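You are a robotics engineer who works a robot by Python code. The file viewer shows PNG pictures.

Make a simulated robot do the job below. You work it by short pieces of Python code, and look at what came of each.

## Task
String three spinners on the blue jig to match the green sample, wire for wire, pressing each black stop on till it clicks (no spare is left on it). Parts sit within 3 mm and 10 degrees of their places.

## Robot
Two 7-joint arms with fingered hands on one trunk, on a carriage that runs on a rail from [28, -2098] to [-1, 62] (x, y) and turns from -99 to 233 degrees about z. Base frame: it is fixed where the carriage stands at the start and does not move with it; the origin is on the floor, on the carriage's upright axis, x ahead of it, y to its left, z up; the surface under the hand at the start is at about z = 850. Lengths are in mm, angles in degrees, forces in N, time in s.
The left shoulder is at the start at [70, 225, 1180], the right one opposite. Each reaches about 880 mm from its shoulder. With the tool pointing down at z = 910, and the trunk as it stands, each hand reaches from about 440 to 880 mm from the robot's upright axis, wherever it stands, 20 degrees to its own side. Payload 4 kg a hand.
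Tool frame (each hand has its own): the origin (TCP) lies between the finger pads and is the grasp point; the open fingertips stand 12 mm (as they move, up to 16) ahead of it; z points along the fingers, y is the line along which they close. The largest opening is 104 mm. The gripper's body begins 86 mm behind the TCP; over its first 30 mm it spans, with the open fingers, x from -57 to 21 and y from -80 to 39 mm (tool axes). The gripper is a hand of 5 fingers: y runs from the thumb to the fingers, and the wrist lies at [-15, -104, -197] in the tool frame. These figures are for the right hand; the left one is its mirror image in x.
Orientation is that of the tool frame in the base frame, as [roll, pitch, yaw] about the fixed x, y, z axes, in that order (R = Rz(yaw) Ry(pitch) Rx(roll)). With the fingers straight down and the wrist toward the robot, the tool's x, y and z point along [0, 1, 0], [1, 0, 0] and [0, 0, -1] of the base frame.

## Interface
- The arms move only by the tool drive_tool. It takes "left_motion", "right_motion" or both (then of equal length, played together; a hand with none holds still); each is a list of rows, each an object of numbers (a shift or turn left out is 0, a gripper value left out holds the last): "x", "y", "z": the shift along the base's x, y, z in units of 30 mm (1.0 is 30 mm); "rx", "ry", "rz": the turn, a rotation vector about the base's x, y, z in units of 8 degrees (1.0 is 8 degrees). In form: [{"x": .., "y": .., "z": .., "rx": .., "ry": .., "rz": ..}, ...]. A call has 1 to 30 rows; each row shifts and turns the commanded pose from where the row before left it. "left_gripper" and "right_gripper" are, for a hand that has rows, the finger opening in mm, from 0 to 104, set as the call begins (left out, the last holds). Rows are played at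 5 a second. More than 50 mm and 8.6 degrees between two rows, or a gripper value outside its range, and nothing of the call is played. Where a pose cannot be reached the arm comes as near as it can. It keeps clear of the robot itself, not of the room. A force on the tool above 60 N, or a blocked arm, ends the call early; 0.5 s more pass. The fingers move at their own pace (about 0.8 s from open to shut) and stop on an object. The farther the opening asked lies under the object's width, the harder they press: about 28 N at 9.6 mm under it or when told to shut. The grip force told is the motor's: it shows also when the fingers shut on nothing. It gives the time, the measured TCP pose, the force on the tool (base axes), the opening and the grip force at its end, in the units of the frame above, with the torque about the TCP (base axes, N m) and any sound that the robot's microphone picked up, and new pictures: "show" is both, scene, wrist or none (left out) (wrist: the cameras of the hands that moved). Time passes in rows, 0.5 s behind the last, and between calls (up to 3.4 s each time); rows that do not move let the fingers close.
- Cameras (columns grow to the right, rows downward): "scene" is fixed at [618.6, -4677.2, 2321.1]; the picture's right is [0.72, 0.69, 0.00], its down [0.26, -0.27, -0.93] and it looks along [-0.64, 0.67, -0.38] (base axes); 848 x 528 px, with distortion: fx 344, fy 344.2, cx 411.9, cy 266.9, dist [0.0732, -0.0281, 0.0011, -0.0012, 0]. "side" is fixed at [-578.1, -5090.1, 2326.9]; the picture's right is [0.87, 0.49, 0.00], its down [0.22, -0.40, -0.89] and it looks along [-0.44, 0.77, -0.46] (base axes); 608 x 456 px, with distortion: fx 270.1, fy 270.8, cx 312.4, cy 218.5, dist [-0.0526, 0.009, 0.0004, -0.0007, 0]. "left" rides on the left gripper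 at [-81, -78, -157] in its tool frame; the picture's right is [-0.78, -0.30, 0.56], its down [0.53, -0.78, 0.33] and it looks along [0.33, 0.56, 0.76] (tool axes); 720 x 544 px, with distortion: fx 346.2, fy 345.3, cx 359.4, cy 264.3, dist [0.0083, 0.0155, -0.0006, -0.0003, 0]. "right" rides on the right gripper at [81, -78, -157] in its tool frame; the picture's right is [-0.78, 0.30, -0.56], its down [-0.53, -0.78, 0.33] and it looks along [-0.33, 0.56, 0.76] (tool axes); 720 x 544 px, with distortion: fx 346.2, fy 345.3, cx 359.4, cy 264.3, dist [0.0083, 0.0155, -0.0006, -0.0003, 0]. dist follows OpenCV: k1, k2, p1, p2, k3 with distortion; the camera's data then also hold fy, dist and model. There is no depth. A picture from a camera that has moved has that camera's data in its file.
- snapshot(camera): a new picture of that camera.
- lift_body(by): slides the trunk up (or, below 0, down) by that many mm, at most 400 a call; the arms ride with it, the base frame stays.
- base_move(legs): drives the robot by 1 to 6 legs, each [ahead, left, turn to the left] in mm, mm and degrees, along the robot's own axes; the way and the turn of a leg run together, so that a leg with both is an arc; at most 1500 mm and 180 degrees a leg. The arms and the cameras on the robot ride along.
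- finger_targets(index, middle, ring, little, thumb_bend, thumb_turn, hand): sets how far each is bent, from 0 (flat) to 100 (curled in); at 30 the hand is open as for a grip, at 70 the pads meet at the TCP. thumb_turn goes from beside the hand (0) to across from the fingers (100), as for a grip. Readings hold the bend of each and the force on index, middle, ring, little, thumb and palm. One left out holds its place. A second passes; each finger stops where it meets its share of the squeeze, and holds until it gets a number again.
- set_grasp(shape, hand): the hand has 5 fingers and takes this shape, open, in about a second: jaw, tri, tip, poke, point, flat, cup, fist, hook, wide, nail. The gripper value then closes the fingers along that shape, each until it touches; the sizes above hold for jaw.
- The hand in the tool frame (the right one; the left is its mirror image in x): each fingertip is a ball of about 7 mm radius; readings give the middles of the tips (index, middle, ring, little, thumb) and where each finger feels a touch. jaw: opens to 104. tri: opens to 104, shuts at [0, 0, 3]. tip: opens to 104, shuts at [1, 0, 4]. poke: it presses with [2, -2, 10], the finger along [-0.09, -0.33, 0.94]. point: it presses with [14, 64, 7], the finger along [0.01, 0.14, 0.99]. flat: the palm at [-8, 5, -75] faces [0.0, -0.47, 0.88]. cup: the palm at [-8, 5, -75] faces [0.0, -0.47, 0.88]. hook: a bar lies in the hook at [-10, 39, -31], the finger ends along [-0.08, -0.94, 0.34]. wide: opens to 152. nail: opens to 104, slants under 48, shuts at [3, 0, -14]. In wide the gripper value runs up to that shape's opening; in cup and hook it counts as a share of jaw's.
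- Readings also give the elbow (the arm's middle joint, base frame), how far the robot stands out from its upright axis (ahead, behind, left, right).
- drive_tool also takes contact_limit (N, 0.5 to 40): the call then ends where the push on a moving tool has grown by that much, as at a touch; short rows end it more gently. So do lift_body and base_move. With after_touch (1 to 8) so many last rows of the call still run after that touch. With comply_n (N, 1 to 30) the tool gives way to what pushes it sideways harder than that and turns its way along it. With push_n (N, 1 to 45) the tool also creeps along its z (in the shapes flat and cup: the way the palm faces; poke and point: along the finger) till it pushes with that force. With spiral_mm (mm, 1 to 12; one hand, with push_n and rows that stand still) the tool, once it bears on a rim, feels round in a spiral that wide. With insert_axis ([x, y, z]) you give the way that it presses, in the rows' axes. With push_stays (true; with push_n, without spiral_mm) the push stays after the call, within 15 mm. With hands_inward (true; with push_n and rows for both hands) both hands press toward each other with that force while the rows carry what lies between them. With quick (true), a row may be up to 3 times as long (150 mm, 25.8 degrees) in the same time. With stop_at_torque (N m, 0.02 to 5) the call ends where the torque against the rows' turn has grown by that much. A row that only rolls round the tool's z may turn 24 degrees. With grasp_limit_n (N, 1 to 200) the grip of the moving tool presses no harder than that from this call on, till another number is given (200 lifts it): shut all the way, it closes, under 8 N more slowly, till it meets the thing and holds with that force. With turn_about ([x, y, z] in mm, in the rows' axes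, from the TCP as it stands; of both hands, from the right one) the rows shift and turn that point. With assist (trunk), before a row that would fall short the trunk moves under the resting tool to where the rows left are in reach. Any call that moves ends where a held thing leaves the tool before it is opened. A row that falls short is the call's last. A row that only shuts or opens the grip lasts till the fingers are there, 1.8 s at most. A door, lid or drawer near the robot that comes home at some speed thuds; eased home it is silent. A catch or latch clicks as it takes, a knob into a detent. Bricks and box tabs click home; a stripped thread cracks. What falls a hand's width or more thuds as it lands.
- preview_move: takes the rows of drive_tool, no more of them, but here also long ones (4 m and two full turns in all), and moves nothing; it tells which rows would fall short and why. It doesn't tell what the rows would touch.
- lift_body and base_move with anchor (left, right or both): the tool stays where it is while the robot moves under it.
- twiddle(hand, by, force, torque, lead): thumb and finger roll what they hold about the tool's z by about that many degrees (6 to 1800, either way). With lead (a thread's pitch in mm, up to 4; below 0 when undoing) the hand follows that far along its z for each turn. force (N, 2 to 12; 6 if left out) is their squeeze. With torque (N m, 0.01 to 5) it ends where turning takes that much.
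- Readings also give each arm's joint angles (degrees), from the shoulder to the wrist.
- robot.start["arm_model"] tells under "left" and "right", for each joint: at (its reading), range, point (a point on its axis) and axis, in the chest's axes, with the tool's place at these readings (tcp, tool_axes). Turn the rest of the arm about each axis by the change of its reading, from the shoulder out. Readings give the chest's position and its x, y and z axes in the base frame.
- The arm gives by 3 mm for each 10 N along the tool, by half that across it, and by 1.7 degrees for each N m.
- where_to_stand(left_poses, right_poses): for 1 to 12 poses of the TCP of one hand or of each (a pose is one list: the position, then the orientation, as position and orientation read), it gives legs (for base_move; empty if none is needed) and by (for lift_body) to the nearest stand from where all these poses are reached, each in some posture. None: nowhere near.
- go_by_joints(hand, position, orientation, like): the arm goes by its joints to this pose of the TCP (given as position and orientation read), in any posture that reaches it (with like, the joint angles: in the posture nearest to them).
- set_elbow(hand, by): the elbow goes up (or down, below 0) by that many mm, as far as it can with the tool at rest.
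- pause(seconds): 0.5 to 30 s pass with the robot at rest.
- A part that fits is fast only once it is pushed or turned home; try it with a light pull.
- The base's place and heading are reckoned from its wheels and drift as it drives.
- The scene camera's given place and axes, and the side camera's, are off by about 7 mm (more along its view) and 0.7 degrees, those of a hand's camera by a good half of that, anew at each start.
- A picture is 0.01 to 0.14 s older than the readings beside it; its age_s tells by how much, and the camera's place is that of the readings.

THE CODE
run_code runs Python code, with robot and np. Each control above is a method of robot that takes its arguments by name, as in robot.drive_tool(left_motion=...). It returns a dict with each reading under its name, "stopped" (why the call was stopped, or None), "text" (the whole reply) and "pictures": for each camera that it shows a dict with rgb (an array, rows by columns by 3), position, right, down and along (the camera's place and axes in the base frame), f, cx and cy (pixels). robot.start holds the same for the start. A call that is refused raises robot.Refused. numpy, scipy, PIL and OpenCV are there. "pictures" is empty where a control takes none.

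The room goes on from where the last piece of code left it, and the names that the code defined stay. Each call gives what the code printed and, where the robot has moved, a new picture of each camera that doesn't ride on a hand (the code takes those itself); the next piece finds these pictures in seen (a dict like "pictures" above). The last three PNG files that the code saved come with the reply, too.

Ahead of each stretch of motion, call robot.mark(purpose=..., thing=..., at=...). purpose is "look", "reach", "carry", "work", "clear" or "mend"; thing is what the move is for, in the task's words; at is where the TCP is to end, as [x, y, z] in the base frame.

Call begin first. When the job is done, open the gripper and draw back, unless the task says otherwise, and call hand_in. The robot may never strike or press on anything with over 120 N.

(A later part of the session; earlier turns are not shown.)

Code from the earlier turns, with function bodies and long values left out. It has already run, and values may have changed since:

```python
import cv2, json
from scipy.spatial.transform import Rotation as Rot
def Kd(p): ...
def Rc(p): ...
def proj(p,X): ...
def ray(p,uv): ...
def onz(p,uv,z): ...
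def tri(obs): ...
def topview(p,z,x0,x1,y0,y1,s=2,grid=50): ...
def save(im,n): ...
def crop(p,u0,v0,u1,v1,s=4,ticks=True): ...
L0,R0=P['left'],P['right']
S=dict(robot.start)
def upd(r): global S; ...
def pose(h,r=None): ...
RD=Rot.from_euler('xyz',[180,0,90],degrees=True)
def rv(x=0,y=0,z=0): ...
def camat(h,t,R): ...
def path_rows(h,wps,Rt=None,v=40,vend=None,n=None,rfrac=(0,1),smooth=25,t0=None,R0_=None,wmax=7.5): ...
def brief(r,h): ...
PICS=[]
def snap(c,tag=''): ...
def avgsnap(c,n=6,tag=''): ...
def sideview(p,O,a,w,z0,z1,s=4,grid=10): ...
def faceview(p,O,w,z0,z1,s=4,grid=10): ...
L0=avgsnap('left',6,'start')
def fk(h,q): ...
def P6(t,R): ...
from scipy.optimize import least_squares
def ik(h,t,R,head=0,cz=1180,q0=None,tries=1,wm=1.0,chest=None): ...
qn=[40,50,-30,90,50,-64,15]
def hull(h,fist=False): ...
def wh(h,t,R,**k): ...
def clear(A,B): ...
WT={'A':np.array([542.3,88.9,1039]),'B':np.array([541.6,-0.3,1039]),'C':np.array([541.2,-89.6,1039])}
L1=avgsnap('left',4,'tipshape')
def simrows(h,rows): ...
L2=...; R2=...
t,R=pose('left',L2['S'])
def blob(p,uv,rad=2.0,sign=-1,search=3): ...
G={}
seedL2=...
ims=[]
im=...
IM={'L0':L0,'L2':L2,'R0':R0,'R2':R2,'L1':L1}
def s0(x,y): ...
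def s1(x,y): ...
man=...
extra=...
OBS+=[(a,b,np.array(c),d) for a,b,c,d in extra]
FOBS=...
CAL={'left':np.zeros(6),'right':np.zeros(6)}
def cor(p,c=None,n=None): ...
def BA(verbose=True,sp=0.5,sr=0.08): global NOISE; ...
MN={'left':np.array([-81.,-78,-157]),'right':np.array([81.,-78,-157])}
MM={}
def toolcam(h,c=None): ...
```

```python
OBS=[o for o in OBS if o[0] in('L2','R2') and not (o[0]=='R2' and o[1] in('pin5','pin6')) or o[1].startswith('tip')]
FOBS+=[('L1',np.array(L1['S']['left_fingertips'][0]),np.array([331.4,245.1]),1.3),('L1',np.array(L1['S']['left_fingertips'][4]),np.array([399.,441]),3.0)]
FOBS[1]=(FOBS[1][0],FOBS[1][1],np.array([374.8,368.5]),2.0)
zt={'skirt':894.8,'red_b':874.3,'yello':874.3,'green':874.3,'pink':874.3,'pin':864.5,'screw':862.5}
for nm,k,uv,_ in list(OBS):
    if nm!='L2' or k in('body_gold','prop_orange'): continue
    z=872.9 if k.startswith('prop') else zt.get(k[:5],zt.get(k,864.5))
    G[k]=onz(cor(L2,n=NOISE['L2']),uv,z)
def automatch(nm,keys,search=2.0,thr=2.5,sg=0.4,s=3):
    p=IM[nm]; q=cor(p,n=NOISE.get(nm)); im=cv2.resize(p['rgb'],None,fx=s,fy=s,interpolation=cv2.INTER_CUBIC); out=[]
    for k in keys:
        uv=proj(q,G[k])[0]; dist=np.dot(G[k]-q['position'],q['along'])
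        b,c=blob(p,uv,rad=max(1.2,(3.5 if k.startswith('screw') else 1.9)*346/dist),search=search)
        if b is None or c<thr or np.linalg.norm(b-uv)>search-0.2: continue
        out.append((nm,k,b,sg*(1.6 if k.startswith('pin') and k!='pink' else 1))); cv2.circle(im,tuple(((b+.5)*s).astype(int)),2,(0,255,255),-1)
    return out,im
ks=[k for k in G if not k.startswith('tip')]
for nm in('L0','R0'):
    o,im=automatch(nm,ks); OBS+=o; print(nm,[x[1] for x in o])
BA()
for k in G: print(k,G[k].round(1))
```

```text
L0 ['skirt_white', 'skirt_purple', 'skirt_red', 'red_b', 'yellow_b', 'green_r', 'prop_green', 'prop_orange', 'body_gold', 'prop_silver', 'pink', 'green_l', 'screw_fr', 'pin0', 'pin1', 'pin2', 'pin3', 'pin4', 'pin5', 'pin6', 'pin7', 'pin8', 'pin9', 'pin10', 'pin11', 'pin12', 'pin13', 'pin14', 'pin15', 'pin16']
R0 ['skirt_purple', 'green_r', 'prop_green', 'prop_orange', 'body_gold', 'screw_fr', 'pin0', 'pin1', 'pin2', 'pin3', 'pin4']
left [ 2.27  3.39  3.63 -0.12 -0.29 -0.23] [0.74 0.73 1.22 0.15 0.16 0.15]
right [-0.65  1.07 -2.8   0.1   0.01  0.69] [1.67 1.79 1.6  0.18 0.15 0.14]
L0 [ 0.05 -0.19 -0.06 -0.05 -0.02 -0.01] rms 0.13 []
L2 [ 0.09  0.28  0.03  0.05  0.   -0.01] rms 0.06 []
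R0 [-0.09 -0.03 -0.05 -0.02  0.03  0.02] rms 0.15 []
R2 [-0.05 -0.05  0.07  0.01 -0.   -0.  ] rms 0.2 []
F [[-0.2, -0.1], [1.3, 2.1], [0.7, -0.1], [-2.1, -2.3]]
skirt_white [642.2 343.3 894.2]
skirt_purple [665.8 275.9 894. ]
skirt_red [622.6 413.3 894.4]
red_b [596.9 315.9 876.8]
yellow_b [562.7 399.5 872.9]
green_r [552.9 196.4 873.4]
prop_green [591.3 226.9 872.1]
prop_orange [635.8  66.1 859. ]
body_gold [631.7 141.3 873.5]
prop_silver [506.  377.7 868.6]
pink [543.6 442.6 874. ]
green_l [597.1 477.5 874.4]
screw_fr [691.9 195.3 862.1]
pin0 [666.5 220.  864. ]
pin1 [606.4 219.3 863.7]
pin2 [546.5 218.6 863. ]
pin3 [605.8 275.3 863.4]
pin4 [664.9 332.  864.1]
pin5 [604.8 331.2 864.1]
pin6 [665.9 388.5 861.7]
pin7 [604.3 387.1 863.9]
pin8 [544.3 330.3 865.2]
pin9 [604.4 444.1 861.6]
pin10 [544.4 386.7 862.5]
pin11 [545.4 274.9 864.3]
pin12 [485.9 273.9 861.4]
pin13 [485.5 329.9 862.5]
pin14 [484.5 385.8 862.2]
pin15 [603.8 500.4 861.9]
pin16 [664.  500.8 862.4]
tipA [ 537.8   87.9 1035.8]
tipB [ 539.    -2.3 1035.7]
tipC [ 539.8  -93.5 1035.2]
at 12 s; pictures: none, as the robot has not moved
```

```python
def cpose(p):
    h=p['cam']; R=Rot.from_matrix(Rc(p).T@MM[h]); return p['position']-R.apply(MN[h]),R
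CUR={'left':cpose(L2),'right':cpose(R2)}
LOG=[]
def look(h='left',n=4,tag=''):
    p=avgsnap(h,n,tag); CUR[h]=cpose(p); return p
def go(wps,R=None,grip=None,h='left',v=40,n=None,smooth=25,rfrac=(0,1),hold=0,quiet=False,**kw):
    t0,R0_=CUR[h]
    rows=path_rows(h,wps,R,v=v,n=n,smooth=smooth,rfrac=rfrac,t0=t0,R0_=R0_)+[dict(x=0)]*hold
    a={h+'_motion':rows}
    if len(rows)>6:
        pv=robot.preview_move(**a)['text']
        if 'every row is in reach' not in pv: raise RuntimeError(pv)
    if grip is not None: a[h+'_gripper']=grip
    r=upd(robot.drive_tool(**a,**kw))
    CUR[h]=(np.array(wps[-1],float),R if R is not None else R0_)
    if not quiet: brief(r,h)
    extra=[k for k in r if k not in robot.start and 'joints allow' not in k]
    if extra: print({k:r[k] for k in extra})
    LOG.append(r['text']); return r
def yawR(a): return rv(z=a)*RD
def showpose(h='left'):
    t,R=CUR[h]; print('cam-tcp',t.round(2),'rot vs down',np.degrees((R*RD.inv()).as_rotvec()).round(2))
showpose()
X=G['skirt_white']
r=go([[X[0],X[1],925]],yawR(-20),v=30)
L3=look(tag='hover skirt_white'); showpose()
IM['L3']=L3; NOISE['L3']=np.zeros(6)
o,im=automatch('L3',ks,search=3); save(im[300:1500,700:2000],'l.png'); print([(x[1],(x[2]-proj(cor(L3),G[x[1]])[0]).round(1).tolist()) for x in o])
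```

```text
cam-tcp [ 610.52  361.29 1020.62] rot vs down [ -0.33  -0.12 -20.17]
left t 13.7 stop None pos [641.6, 346.6, 924.4] ori [-179.8, -0.4, 69.8] F [0.9, -0.2, -0.3] gap 36.2 gripF 0.0
cam-tcp [641.46 345.04 924.33] rot vs down [  0.27   0.11 -20.27]
[('skirt_white', [0.8, -0.5]), ('skirt_purple', [1.3, -0.4]), ('skirt_red', [1.3, -0.3]), ('red_b', [1.3, -0.6]), ('yellow_b', [1.1, 0.9]), ('prop_green', [1.5, 0.0]), ('body_gold', [1.9, -0.4]), ('screw_fr', [0.9, -0.6]), ('pin0', [1.1, -0.2]), ('pin1', [1.3, -0.2]), ('pin3', [1.2, 0.1]), ('pin4', [0.7, -0.4]), ('pin5', [1.4, -0.3]), ('pin7', [1.0, -0.2]), ('pin8', [0.7, -2.1]), ('pin9', [0.2, 0.5]), ('pin11', [-0.9, 0.3]), ('pin16', [1.0, 0.1])]
at 14 s; pictures: scene, side, l.png
```

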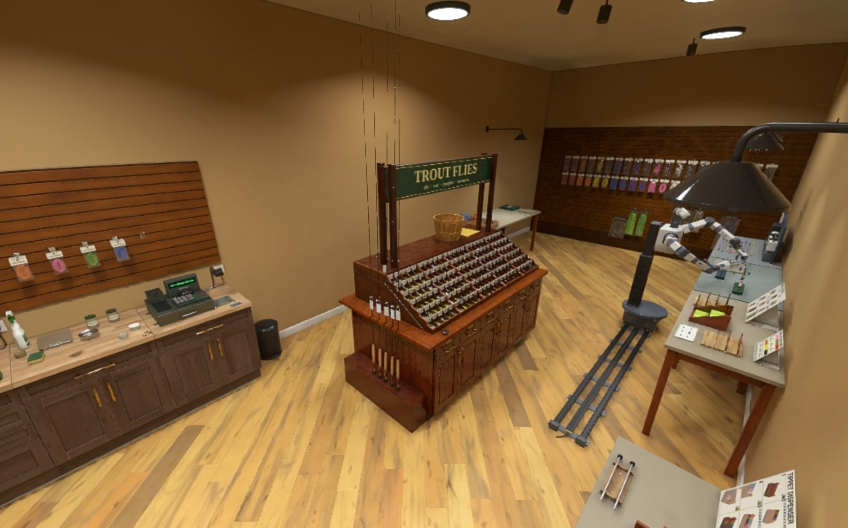

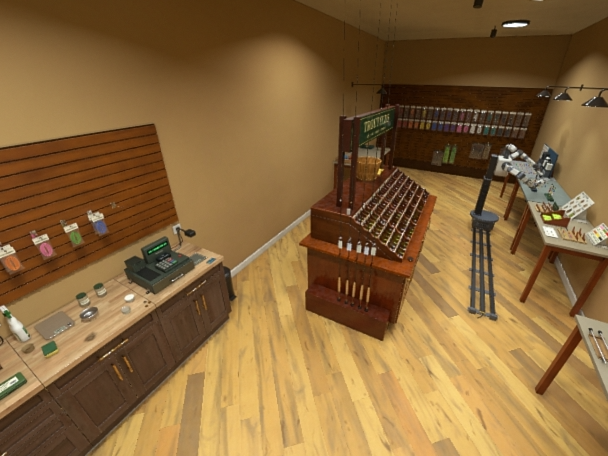

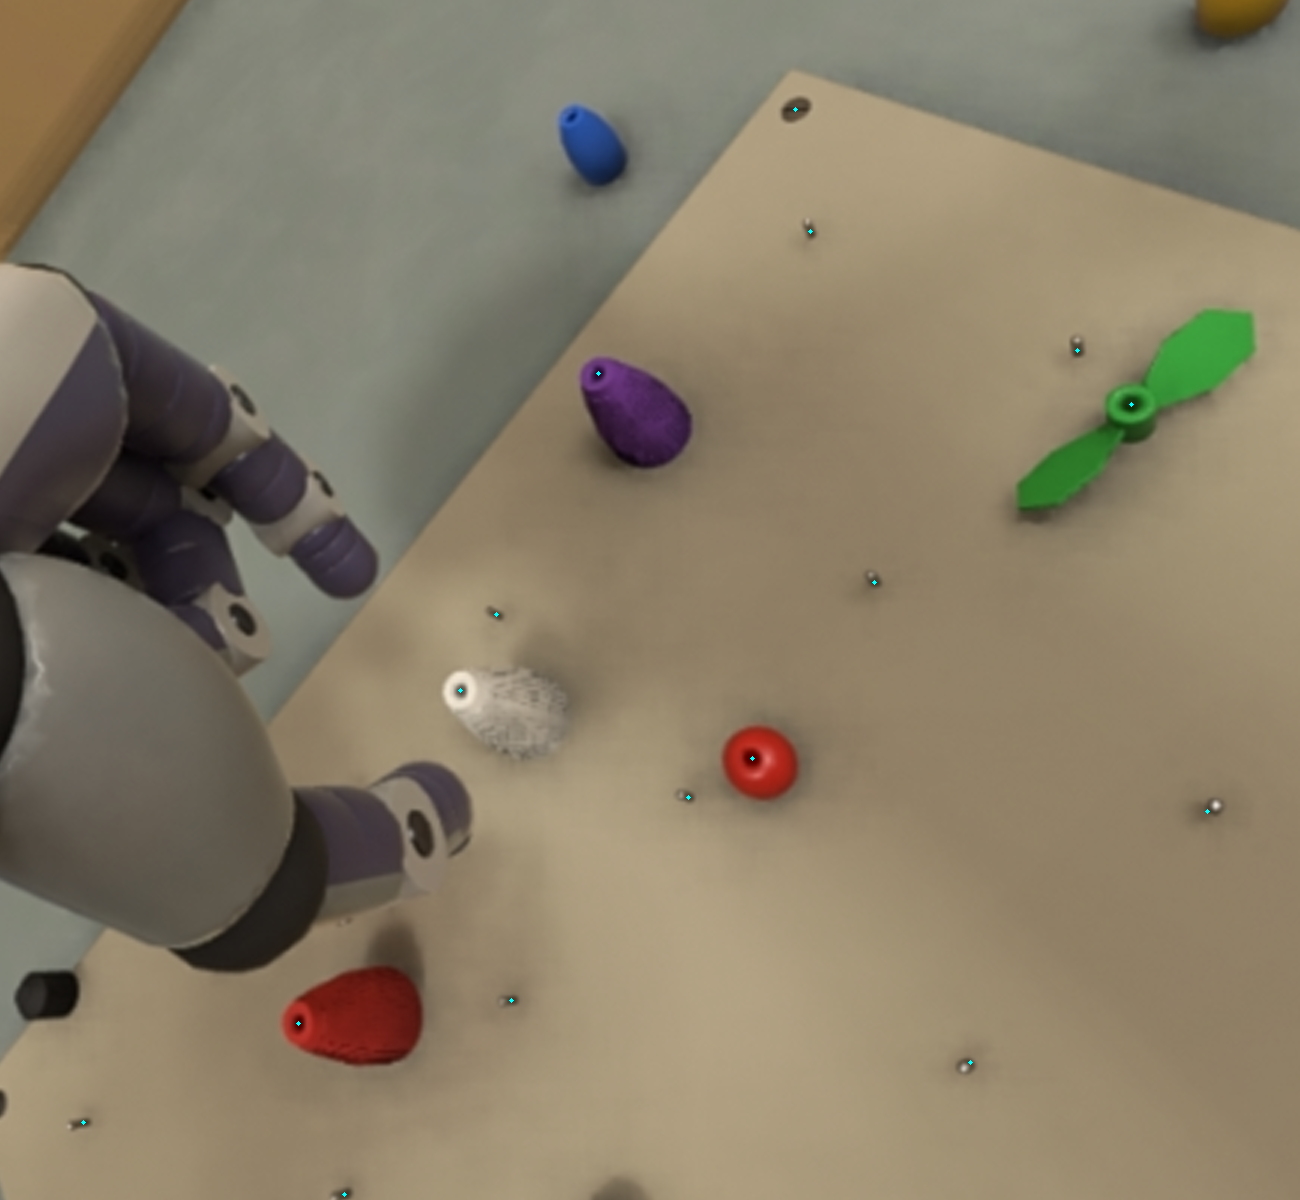

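```python
OBS+=[x for x in o if x[1] not in('pin8','pin11')]
FOBS+=[('L3',np.array(L3['S']['left_fingertips'][0]),np.array([347.7,287.9]),1.5)]
print(L3['S']['left_fingertips'])
BA()
print({k:G[k].round(1).tolist() for k in ['skirt_white','red_b','screw_fr','prop_green','prop_orange','body_gold','tipA','tipB','tipC']})
X=onz(cor(L3),[x[2] for x in o if x[1]=='skirt_white'][0],G['skirt_white'][2]+NOISE['L3'][2]*-1); print(X)
r=go([[X[0],X[1],X[2]-15]],yawR(-20),v=14)
L4=look(tag='at skirt_white'); showpose()
t,R=CUR['left']; uv,c=blob(L4,proj(cor(L4),X)[0],rad=3.3,search=6); Y=onz(cor(L4),uv,X[2]); print(uv,Y,R.inv().apply(Y-t))
save(crop(L4,290,250,430,400,7),'l.png')
```

```text
[[-0.1, 24.9, 3.5], [8.0, -4.2, -47.2], [24.7, -7.0, -56.7], [35.9, -8.3, -61.9], [-0.1, -26.6, 3.3]]
left [ 1.95  3.37  3.95 -0.11 -0.36 -0.2 ] [0.63 0.64 1.08 0.13 0.14 0.14]
right [-0.73  1.03 -2.75  0.12  0.    0.7 ] [1.56 1.77 1.55 0.17 0.15 0.13]
L0 [ 0.05 -0.18 -0.06 -0.04 -0.02 -0.02] rms 0.14 []
L2 [-0.02  0.13  0.02  0.04  0.01 -0.02] rms 0.07 []
L3 [ 0.13  0.15  0.02  0.   -0.01  0.02] rms 0.09 []
R0 [-0.09 -0.06 -0.06 -0.03  0.03  0.02] rms 0.15 []
R2 [-0.07 -0.04  0.09  0.01 -0.    0.  ] rms 0.21 []
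F [[-0.1, -0.0], [1.5, 2.3], [0.7, -0.1], [-1.8, -1.9], [-0.3, -0.2]]
{'skirt_white': [642.2, 343.0, 894.1], 'red_b': [597.3, 315.6, 875.3], 'screw_fr': [691.8, 195.0, 862.2], 'prop_green': [591.2, 226.6, 871.9], 'prop_orange': [635.7, 65.8, 859.1], 'body_gold': [631.5, 141.0, 873.5], 'tipA': [537.8, 87.7, 1035.7], 'tipB': [538.9, -2.5, 1035.6], 'tipC': [539.7, -93.6, 1035.2]}
[642.13156828 342.79973042 894.10187675]
left t 15.3 stop None pos [642.8, 343.5, 878.8] ori [-179.9, -0.3, 70.4] F [0.7, -0.2, 0.6] gap 36.5 gripF 0.1
cam-tcp [641.13 343.75 878.25] rot vs down [  0.28   0.18 -19.62]
[339.0625 316.6875] [641.32026309 343.45802254 894.10187675] [ -0.14445405   0.22102468 -15.85082037]
at 15 s; pictures: scene, side, l.png
```

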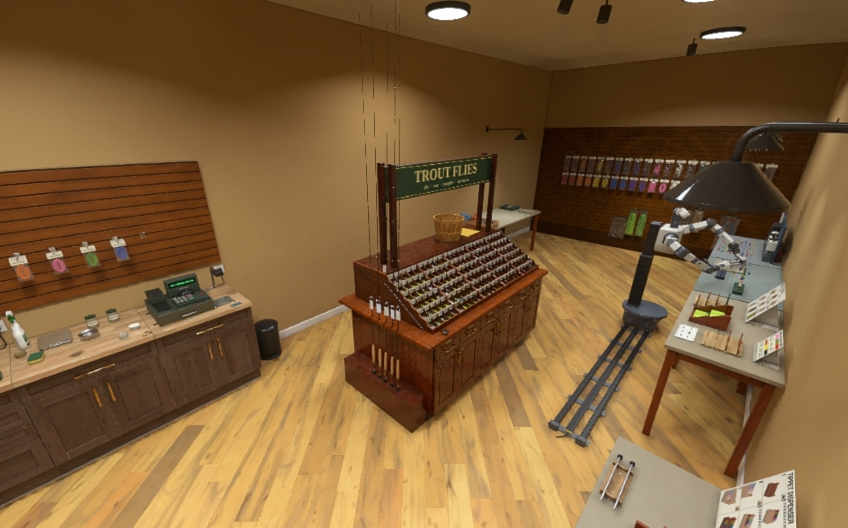

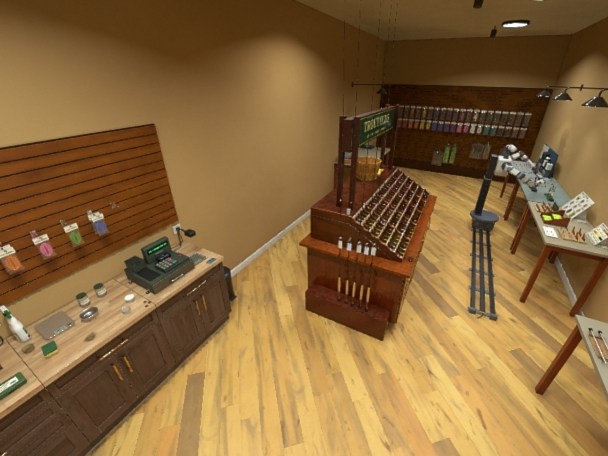

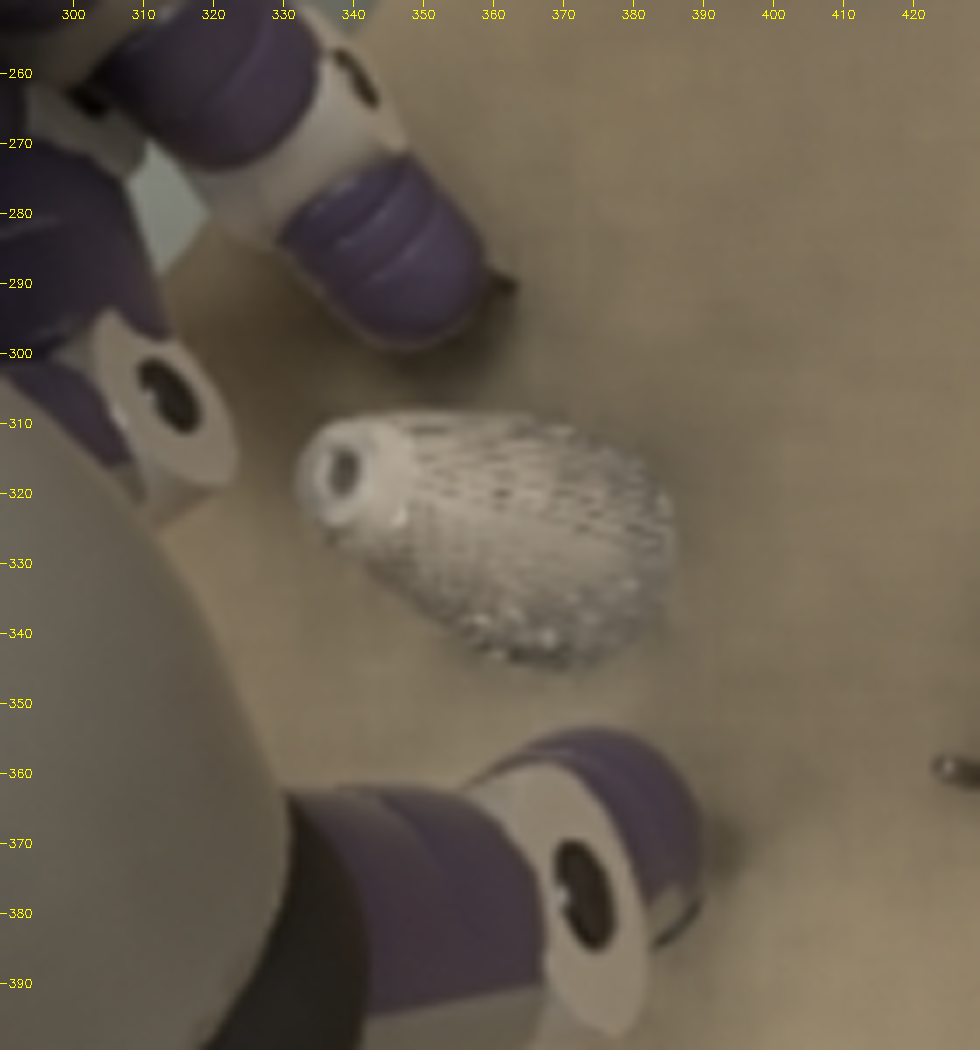

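```python
def fing(): print('tips',S['left_fingertips'][0],S['left_fingertips'][4],'fF',S['left_finger forces'],'gap',S['left_finger_gap'],'gripF',S['left_finger_force'],'F',S['left_contact_force'])
r=upd(robot.drive_tool(left_motion=[dict(x=0)],left_gripper=0,grasp_limit_n=5)); print(r['text'][:900])
L5=look(tag='held skirt_white'); showpose(); fing()
uv,c=blob(L5,uv,rad=3.3,search=8); print(uv)
save(crop(L5,290,250,430,400,7),'l.png')
```

```text
clock: 18.0
left_position: [642.2, 343.4, 879.2]
left_orientation: [-179.9, -0.3, 70.4]
left_contact_force: [2.0, 0.2, 0.2]
left_mean force: [0.3, -0.09, 0.23]
left_ft_torque: [-0.02, -0.02, 0.03]
left_finger_gap: 13.6
left_finger_force: 5.3
left_shape: tip
left_bend: [56.0, 95.0, 97.0, 98.0, 72.0, 100.0]
left_finger forces: [4.2, 0.0, 0.0, 0.0, 2.7, 0.0]
left_fingertips: [[0.3, 23.7, 3.8], [9.4, -4.3, -50.0], [24.6, -7.1, -58.3], [35.8, -7.2, -64.1], [-0.1, -2.8, 1.5]]
left_touch: [[-1.8, 21.2, 6.1], -, -, -, [0.6, 3.9, 4.2]]
left_joint angles: [-66.4, 133.2, 31.7, 83.9, 112.6, -16.7, 2.4]
left_elbow: [296.7, 465.5, 1260.3]
right_position: [577.1, -182.3, 1025.6]
right_orientation: [109.0, -35.6, 144.9]
right_contact_force: [0.1, -0.1, 0.9]
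right_mean force: [-0.09, -0.16, -0.04]
right_ft_torque: [-0.02, 0.0, 0.03]
right_finger_gap: 103.4
right_finger_force: 0.0
right_shape: jaw
right_b
cam-tcp [642.58 343.29 879.09] rot vs down [  0.38   0.1  -19.73]
tips [0.3, 23.7, 3.8] [-0.1, -2.8, 1.5] fF [4.2, 0.0, 0.0, 0.0, 2.7, 0.0] gap 13.6 gripF 5.3 F [2.0, 0.2, 0.2]
[346.9375 315.4375]
at 18 s; pictures: scene, side, l.png
```

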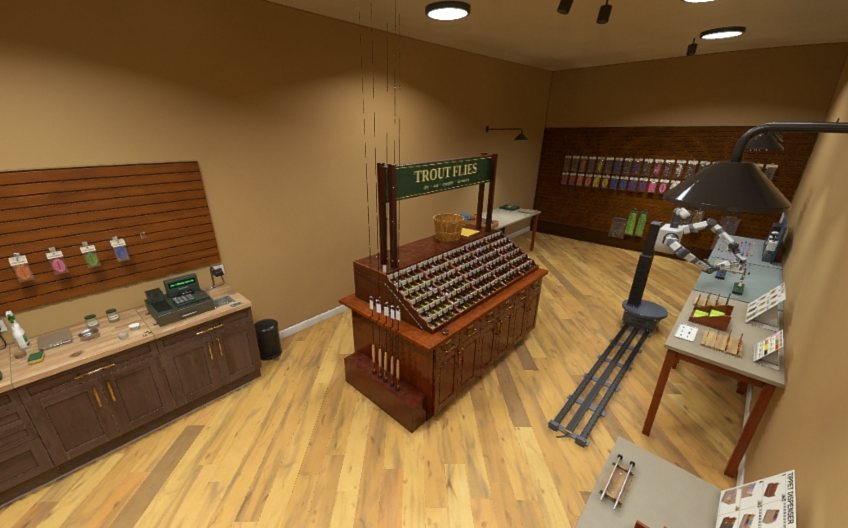

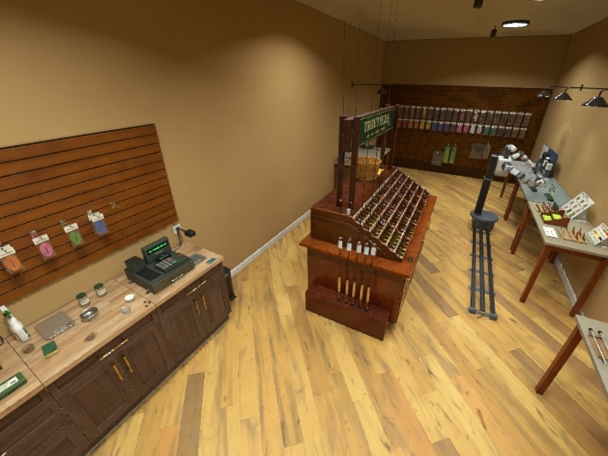

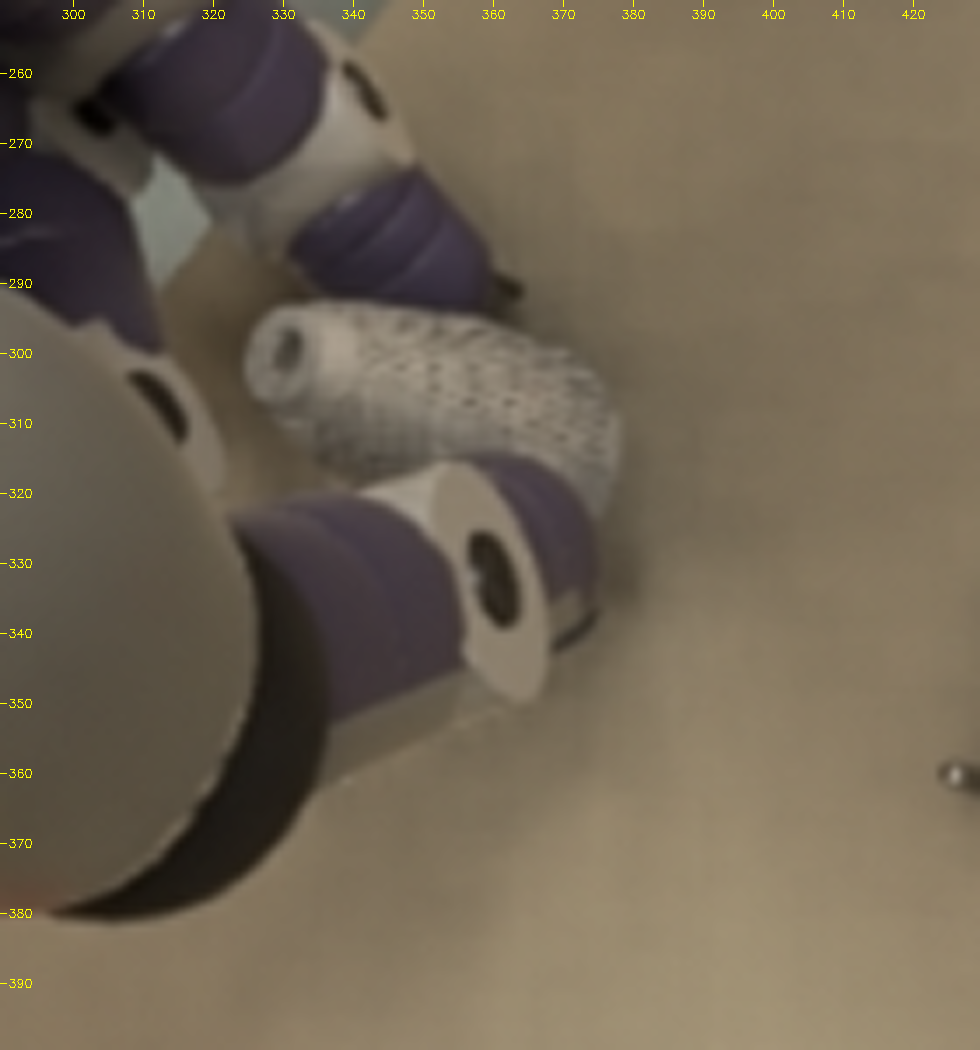

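```python
robot.mark(purpose='carry',thing='white skirt',at=[540,-94,1045])
t,R=CUR['left']
r=go([t+[0,0,60]],v=15)
L6=look(tag='lifted skirt_white'); showpose(); fing(); print(S.get('left_touch'),S['left_joint angles'],S['left_elbow'])
TC=toolcam('left'); print(proj(TC,[[0,11,-15],[0,11,17]]))
save(crop(L6,290,250,430,400,7),'l.png')
t,R=CUR['left']
for yw in(-25,-45):
    print(robot.preview_move(left_motion=path_rows('left',[[t[0],t[1]-20,1085],[540,-94,1085]],yawR(yw),t0=t,R0_=R,smooth=60))['text'])
```

```text
left t 19.8 stop None pos [642.5, 343.2, 941.2] ori [-179.7, 0.0, 70.3] F [0.4, -0.2, -0.4] gap 15.0 gripF 5.0
{'left_touch': [[-1.3, 18.0, 3.2], None, None, None, [1.1, 2.0, 3.9]]}
cam-tcp [642.8  341.04 941.22] rot vs down [ -0.09   0.24 -19.74]
tips [0.4, 22.9, 4.1] [0.2, -4.2, 3.4] fF [3.4, 0.1, 0.0, 0.0, 3.5, 0.0] gap 15.0 gripF 5.0 F [0.4, -0.2, -0.4]
[[-1.3, 18.0, 3.2], None, None, None, [1.1, 2.0, 3.9]] [-58.7, 131.5, 32.3, 86.0, 115.2, -24.0, 0.9] [276.4, 471.6, 1286.1]
[[334.25737006 299.46763939]
 [367.16261269 313.14926246]]
left hand would fall short: row 13, 14, 15, 16, 17 (row 13: joint 1, 2 at its end (1 is at the shoulder); short by 36.0 mm and 0.0 degrees; another posture of the arm reaches the last pose; with assist the robot looks for a place from which the rows are in reach)
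left fingertips at the last pose, as now bent (base frame): [[560.0, -102.0, 1080.0], [540.0, -83.0, 1141.0], [545.0, -67.0, 1148.0], [549.0, -56.0, 1153.0], [536.0, -90.0, 1081.0]]
left hand would fall short: row 13, 14, 15, 16, 17 (row 13: joint 1, 2 at its end (1 is at the shoulder); short by 20.0 mm and 1.0 degrees; another posture of the arm reaches the last pose; with assist the robot looks for a place from which the rows are in reach)
left fingertips at the last pose, as now bent (base frame): [[555.0, -108.0, 1080.0], [543.0, -84.0, 1141.0], [553.0, -71.0, 1148.0], [561.0, -62.0, 1153.0], [536.0, -89.0, 1081.0]]
at 20 s; pictures: scene, side, l.png
```

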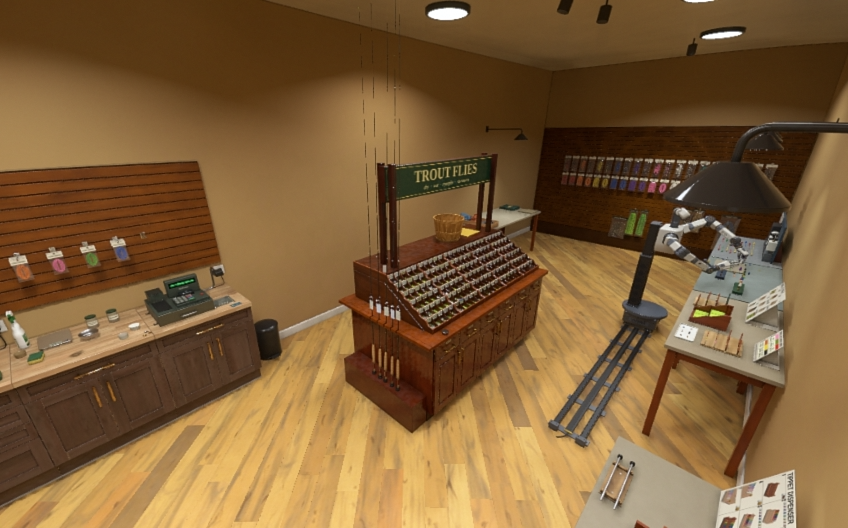

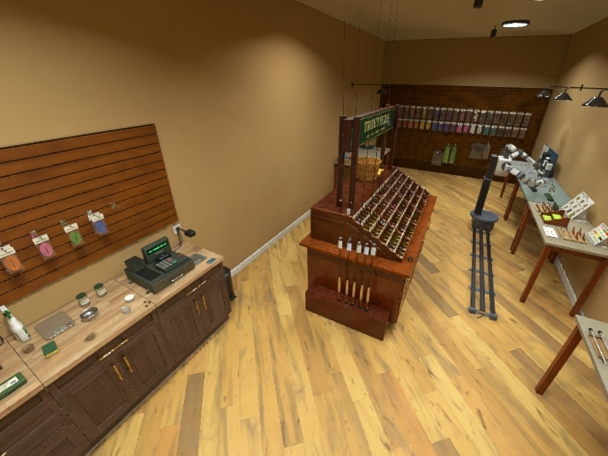

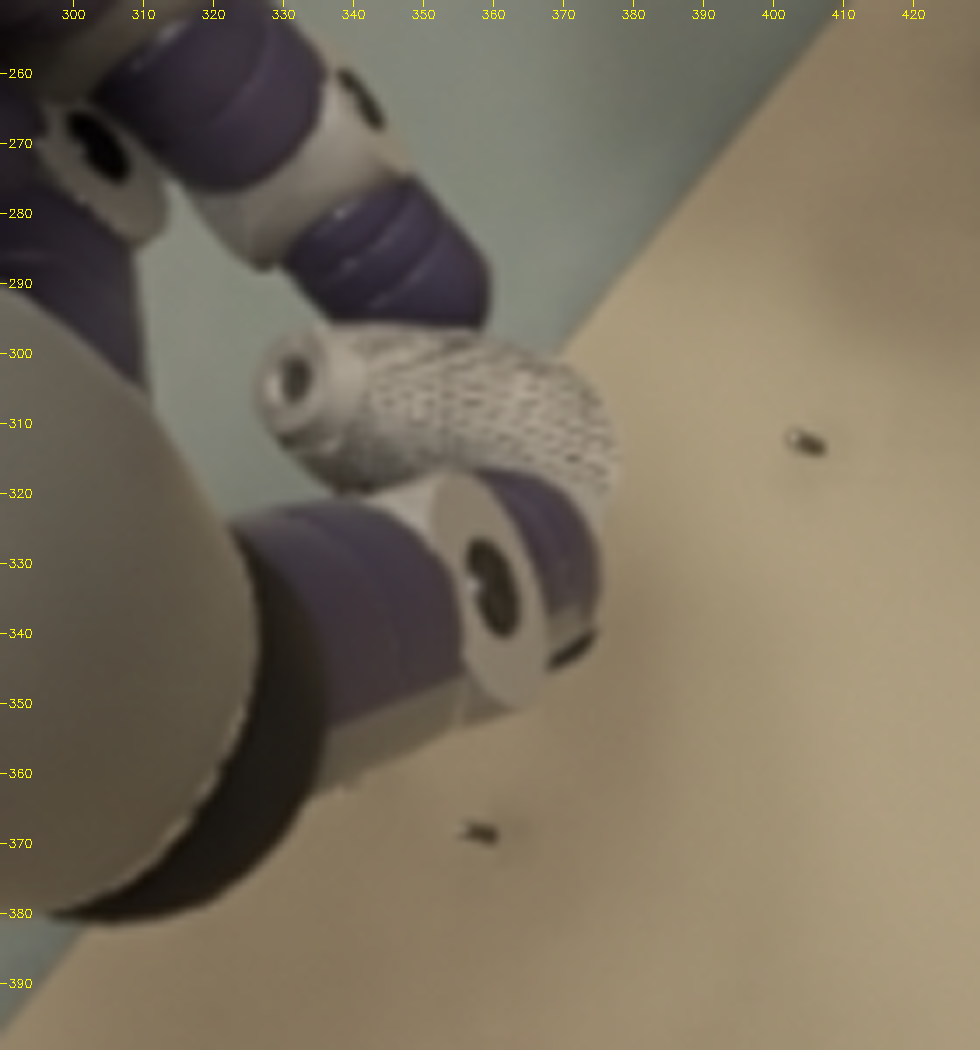

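```python
t,R=CUR['left']
for via in ([450,400,1060],[420,380,1080],[470,470,1060],[400,330,1060],[430,430,1000]):
    for yw in (-30,):
        rows=path_rows('left',[via,[520,100,1090],[540,-94,1085]],yawR(yw),t0=t,R0_=R,smooth=60,v=45)
        print(via,len(rows),robot.preview_move(left_motion=rows[:30])['text'].split('\n')[0][:150])
q0=np.array(S['left_joint angles']); ch=np.array(S['chest position'])
for tg in ([560,230,1110],[520,300,1100],[540,100,1120]):
    q1,e,mg,el=ik('left',tg,yawR(-25),q0=qn); print(tg,q1.round(),el.round())
    for f in np.linspace(0,1,7):
        a,b,_=fk('left',q0+(q1-q0)*f); print('   ',(a+ch).round(),np.degrees(np.arccos(-b[2,2])).round())
```

```text
[450, 400, 1060] 19 left hand would fall short: row 16, 17, 18, 19 (row 16: joint 1, 2 at its end (1 is at the shoulder); short by 34.0 mm and 0.0 degrees; another postur
[420, 380, 1080] 19 left hand would fall short: row 16, 17, 18, 19 (row 16: joint 1, 2 at its end (1 is at the shoulder); short by 30.0 mm and 0.0 degrees; another postur
[470, 470, 1060] 21 left hand would fall short: row 18, 19, 20, 21 (row 18: joint 1, 2 at its end (1 is at the shoulder); short by 34.0 mm and 0.0 degrees; another postur
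[400, 330, 1060] 19 left hand would fall short: row 16, 17, 18, 19 (row 16: joint 1, 2 at its end (1 is at the shoulder); short by 34.0 mm and 0.0 degrees; another postur
[430, 430, 1000] 20 left hand would fall short: row 17, 18, 19, 20 (row 17: joint 1, 2 at its end (1 is at the shoulder); short by 31.0 mm and 0.0 degrees; another postur
[560, 230, 1110] [ 74.  52. -45. 107.  74. -89.  21.] [ 287.  483. 1132.]
    [643. 342. 941.] 0.0
    [ 590.  472. 1009.] 3.0
    [ 528.  528. 1018.] 2.0
    [503. 508. 998.] 10.0
    [519. 432. 995.] 15.0
    [ 548.  329. 1035.] 12.0
code22:11: RuntimeWarning: invalid value encountered in arccos
  a,b,_=fk('left',q0+(q1-q0)*f); print('   ',(a+ch).round(),np.degrees(np.arccos(-b[2,2])).round())
    [ 560.  229. 1111.] nan
[520, 300, 1100] [ 63.  64. -34. 112.  80. -88.  15.] [ 221.  525. 1122.]
    [643. 342. 941.] 0.0
    [ 595.  449. 1009.] 3.0
    [ 537.  502. 1033.] 2.0
    [ 501.  499. 1029.] 5.0
    [ 496.  451. 1027.] 9.0
    [ 509.  378. 1049.] 8.0
    [ 520.  299. 1101.] nan
[540, 100, 1120] [ 92.  41. -67. 110.  74. -85.  43.] [ 340.  432. 1196.]
    [643. 342. 941.] 0.0
    [ 579.  486. 1004.] 0.0
    [517. 523. 993.] 10.0
    [510. 460. 965.] 21.0
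    [539. 336. 979.] 27.0
    [ 555.  201. 1042.] 20.0
    [ 540.   99. 1121.] nan
at 20 s; pictures: scene, side
```

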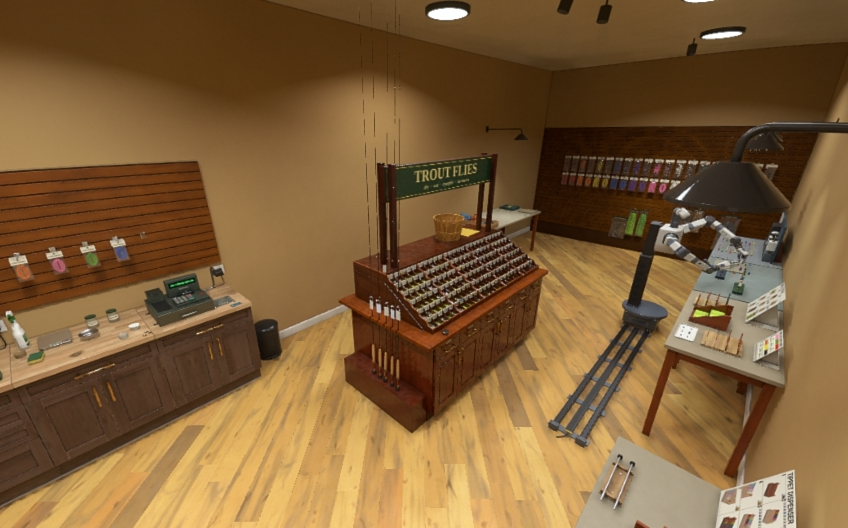

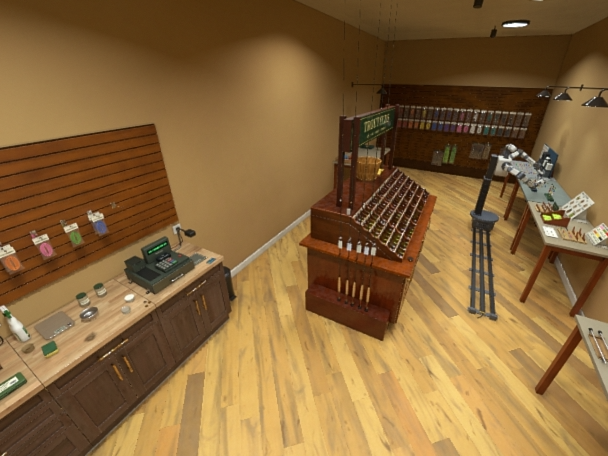

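```python
tg=[540,260,1100]; q1,e,mg,el=ik('left',tg,yawR(-25),q0=qn); print(q1.round())
r=upd(robot.go_by_joints(hand='left',position=tg,orientation=[180,0,65],like=[float(x) for x in q1])); brief(r,'left'); print(r['left_joint angles'],r['left_elbow']); fing()
L7=look(tag='carry skirt_white'); showpose(); save(L7['rgb'],'l.png')
t,R=CUR['left']
print(robot.preview_move(left_motion=path_rows('left',[[540,0,1095],[536,-89,1068]],yawR(-25),t0=t,R0_=R,smooth=60))['text'])
```

```text
[ 69.  57. -41. 110.  76. -88.  19.]
Traceback (most recent call last):
  File "code23", line 3, in <module>
    r=upd(robot.go_by_joints(hand='left',position=tg,orientation=[180,0,65],like=[float(x) for x in q1])); brief(r,'left'); print(r['left_joint angles'],r['left_elbow']); fing()
          ~~~~~~~~~~~~~~~~~~^^^^^^^^^^^^^^^^^^^^^^^^^^^^^^^^^^^^^^^^^^^^^^^^^^^^^^^^^^^^^^^^^^^^^^^^^^^^
Refused: it found no way there; nothing moved
at 20 s; pictures: scene, side
```

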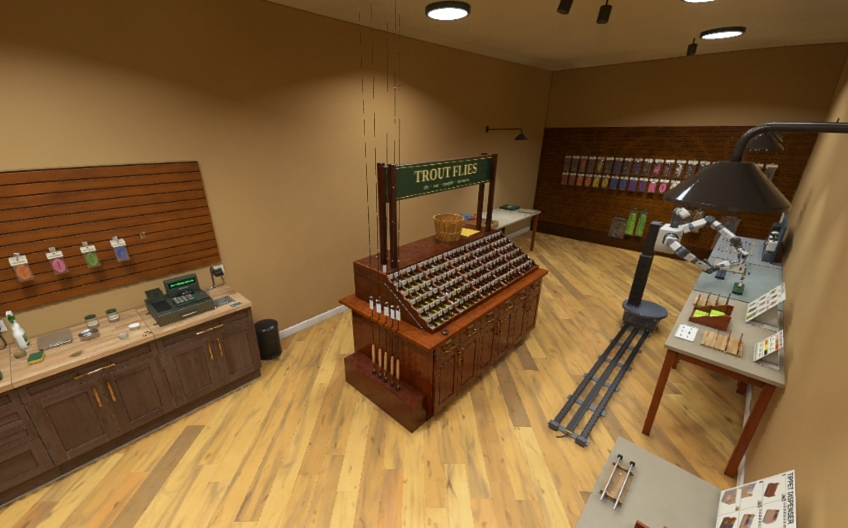

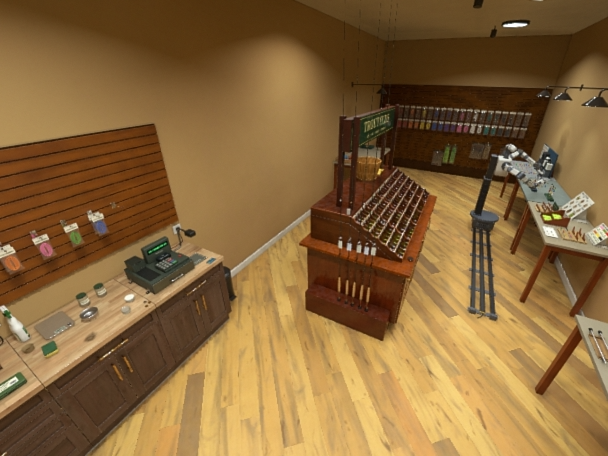

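```python
def dev(q0,q1):
    P_=np.array([fk('left',q0+(q1-q0)*f)[0]+ch for f in np.linspace(0,1,21)]); a,b=P_[0],P_[-1]
    s=np.clip((P_-a)@(b-a)/((b-a)@(b-a)),0,1); return np.linalg.norm(P_-(a+s[:,None]*(b-a)),axis=1).max(),P_[:,2].min()
done=False
for tg in ([500,310,1080],[480,330,1080],[470,360,1070],[470,400,1060]):
    q1,e,mg,el=ik('left',tg,yawR(-25),q0=qn); d=dev(q0,q1); print(tg,q1.round(),d)
    if d[0]<175:
        try:
            r=upd(robot.go_by_joints(hand='left',position=tg,orientation=[180,0,65],like=[float(x) for x in q1])); done=True; break
        except robot.Refused as ex: print(ex)
if done:
    brief(r,'left'); print(r['left_joint angles'],r['left_elbow']); fing()
    L7=look(tag='carry skirt_white'); showpose(); save(L7['rgb'],'l.png')
    t,R=CUR['left']
    print(robot.preview_move(left_motion=path_rows('left',[[535,80,1095],[536,-89,1068]],yawR(-25),t0=t,R0_=R,smooth=60))['text'])
```

```text
[500, 310, 1080] [ 56.  68. -30. 116.  81. -84.  14.] (np.float64(173.9970545582077), np.float64(941.4787056441176))
left t 25.2 stop None pos [498.9, 310.6, 1079.9] ori [180.0, -0.1, 65.2] F [0.3, 0.1, 0.3] gap 15.6 gripF 5.0
[54.4, 67.8, -28.7, 116.4, 80.3, -84.6, 14.5] [192.1, 534.7, 1115.2]
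tips [0.4, 22.9, 4.1] [1.2, -3.7, 2.3] fF [3.8, 0.0, 0.1, 0.0, 3.7, 0.0] gap 15.6 gripF 5.0 F [0.3, 0.1, 0.3]
cam-tcp [ 500.3   310.38 1081.78] rot vs down [ -0.03  -0.07 -24.86]
every row is in reach
left fingertips at the last pose, as now bent (base frame): [[557.0, -100.0, 1062.0], [537.0, -80.0, 1123.0], [542.0, -65.0, 1130.0], [546.0, -54.0, 1135.0], [533.0, -89.0, 1064.0]]
at 25 s; pictures: scene, side, l.png
```

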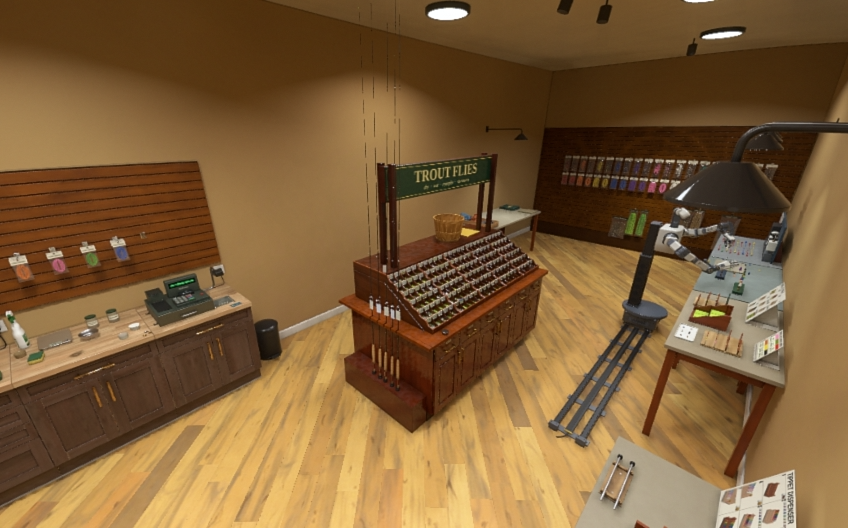

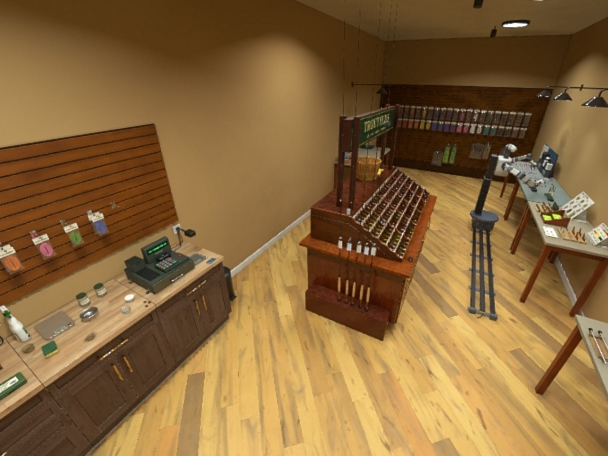

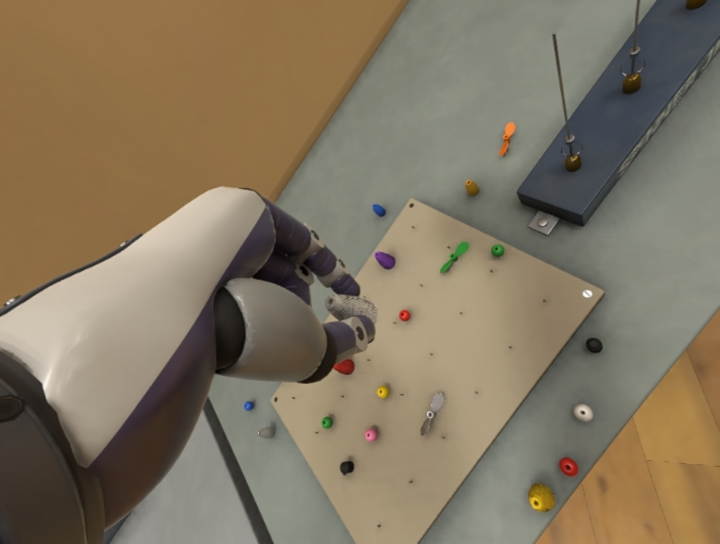

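```python
IM['L7']=L7; NOISE['L7']=np.zeros(6)
o,im=automatch('L7',[k for k in ks if k not in('skirt_white','skirt_red','pin4','pin6','pin5','pin7','pin16')],search=2.5); OBS+=o
save(crop(L7,520,0,680,120,6),'s.png')
Rw=yawR(-25); tg=G['tipC']+[0,0,12]-Rw.apply([0,10,17])
r=go([[530,100,1092],[tg[0],tg[1]+20,1085],tg],Rw,smooth=40)
L8=look(tag='hoverC'); showpose(); R3=look('right',tag='hoverC'); fing()
save(crop(L8,290,250,490,400,6),'l.png'); save(crop(R3,120,210,280,380,7),'r.png')
```

```text
left t 28.2 stop None pos [529.7, -91.4, 1063.5] ori [180.0, -0.1, 65.3] F [0.4, 0.3, 0.3] gap 15.6 gripF 5.0
{'left_touch': [[-1.2, 17.9, 4.1], None, None, None, [-0.5, 2.9, 3.3]]}
cam-tcp [ 527.95  -90.06 1061.64] rot vs down [  0.03   0.05 -24.79]
tips [0.4, 22.9, 4.1] [1.2, -3.7, 2.3] fF [3.7, 0.0, 0.0, 0.1, 3.8, 0.0] gap 15.6 gripF 5.0 F [0.4, 0.3, 0.3]
at 28 s; pictures: scene, side, s.png, l.png, r.png
```

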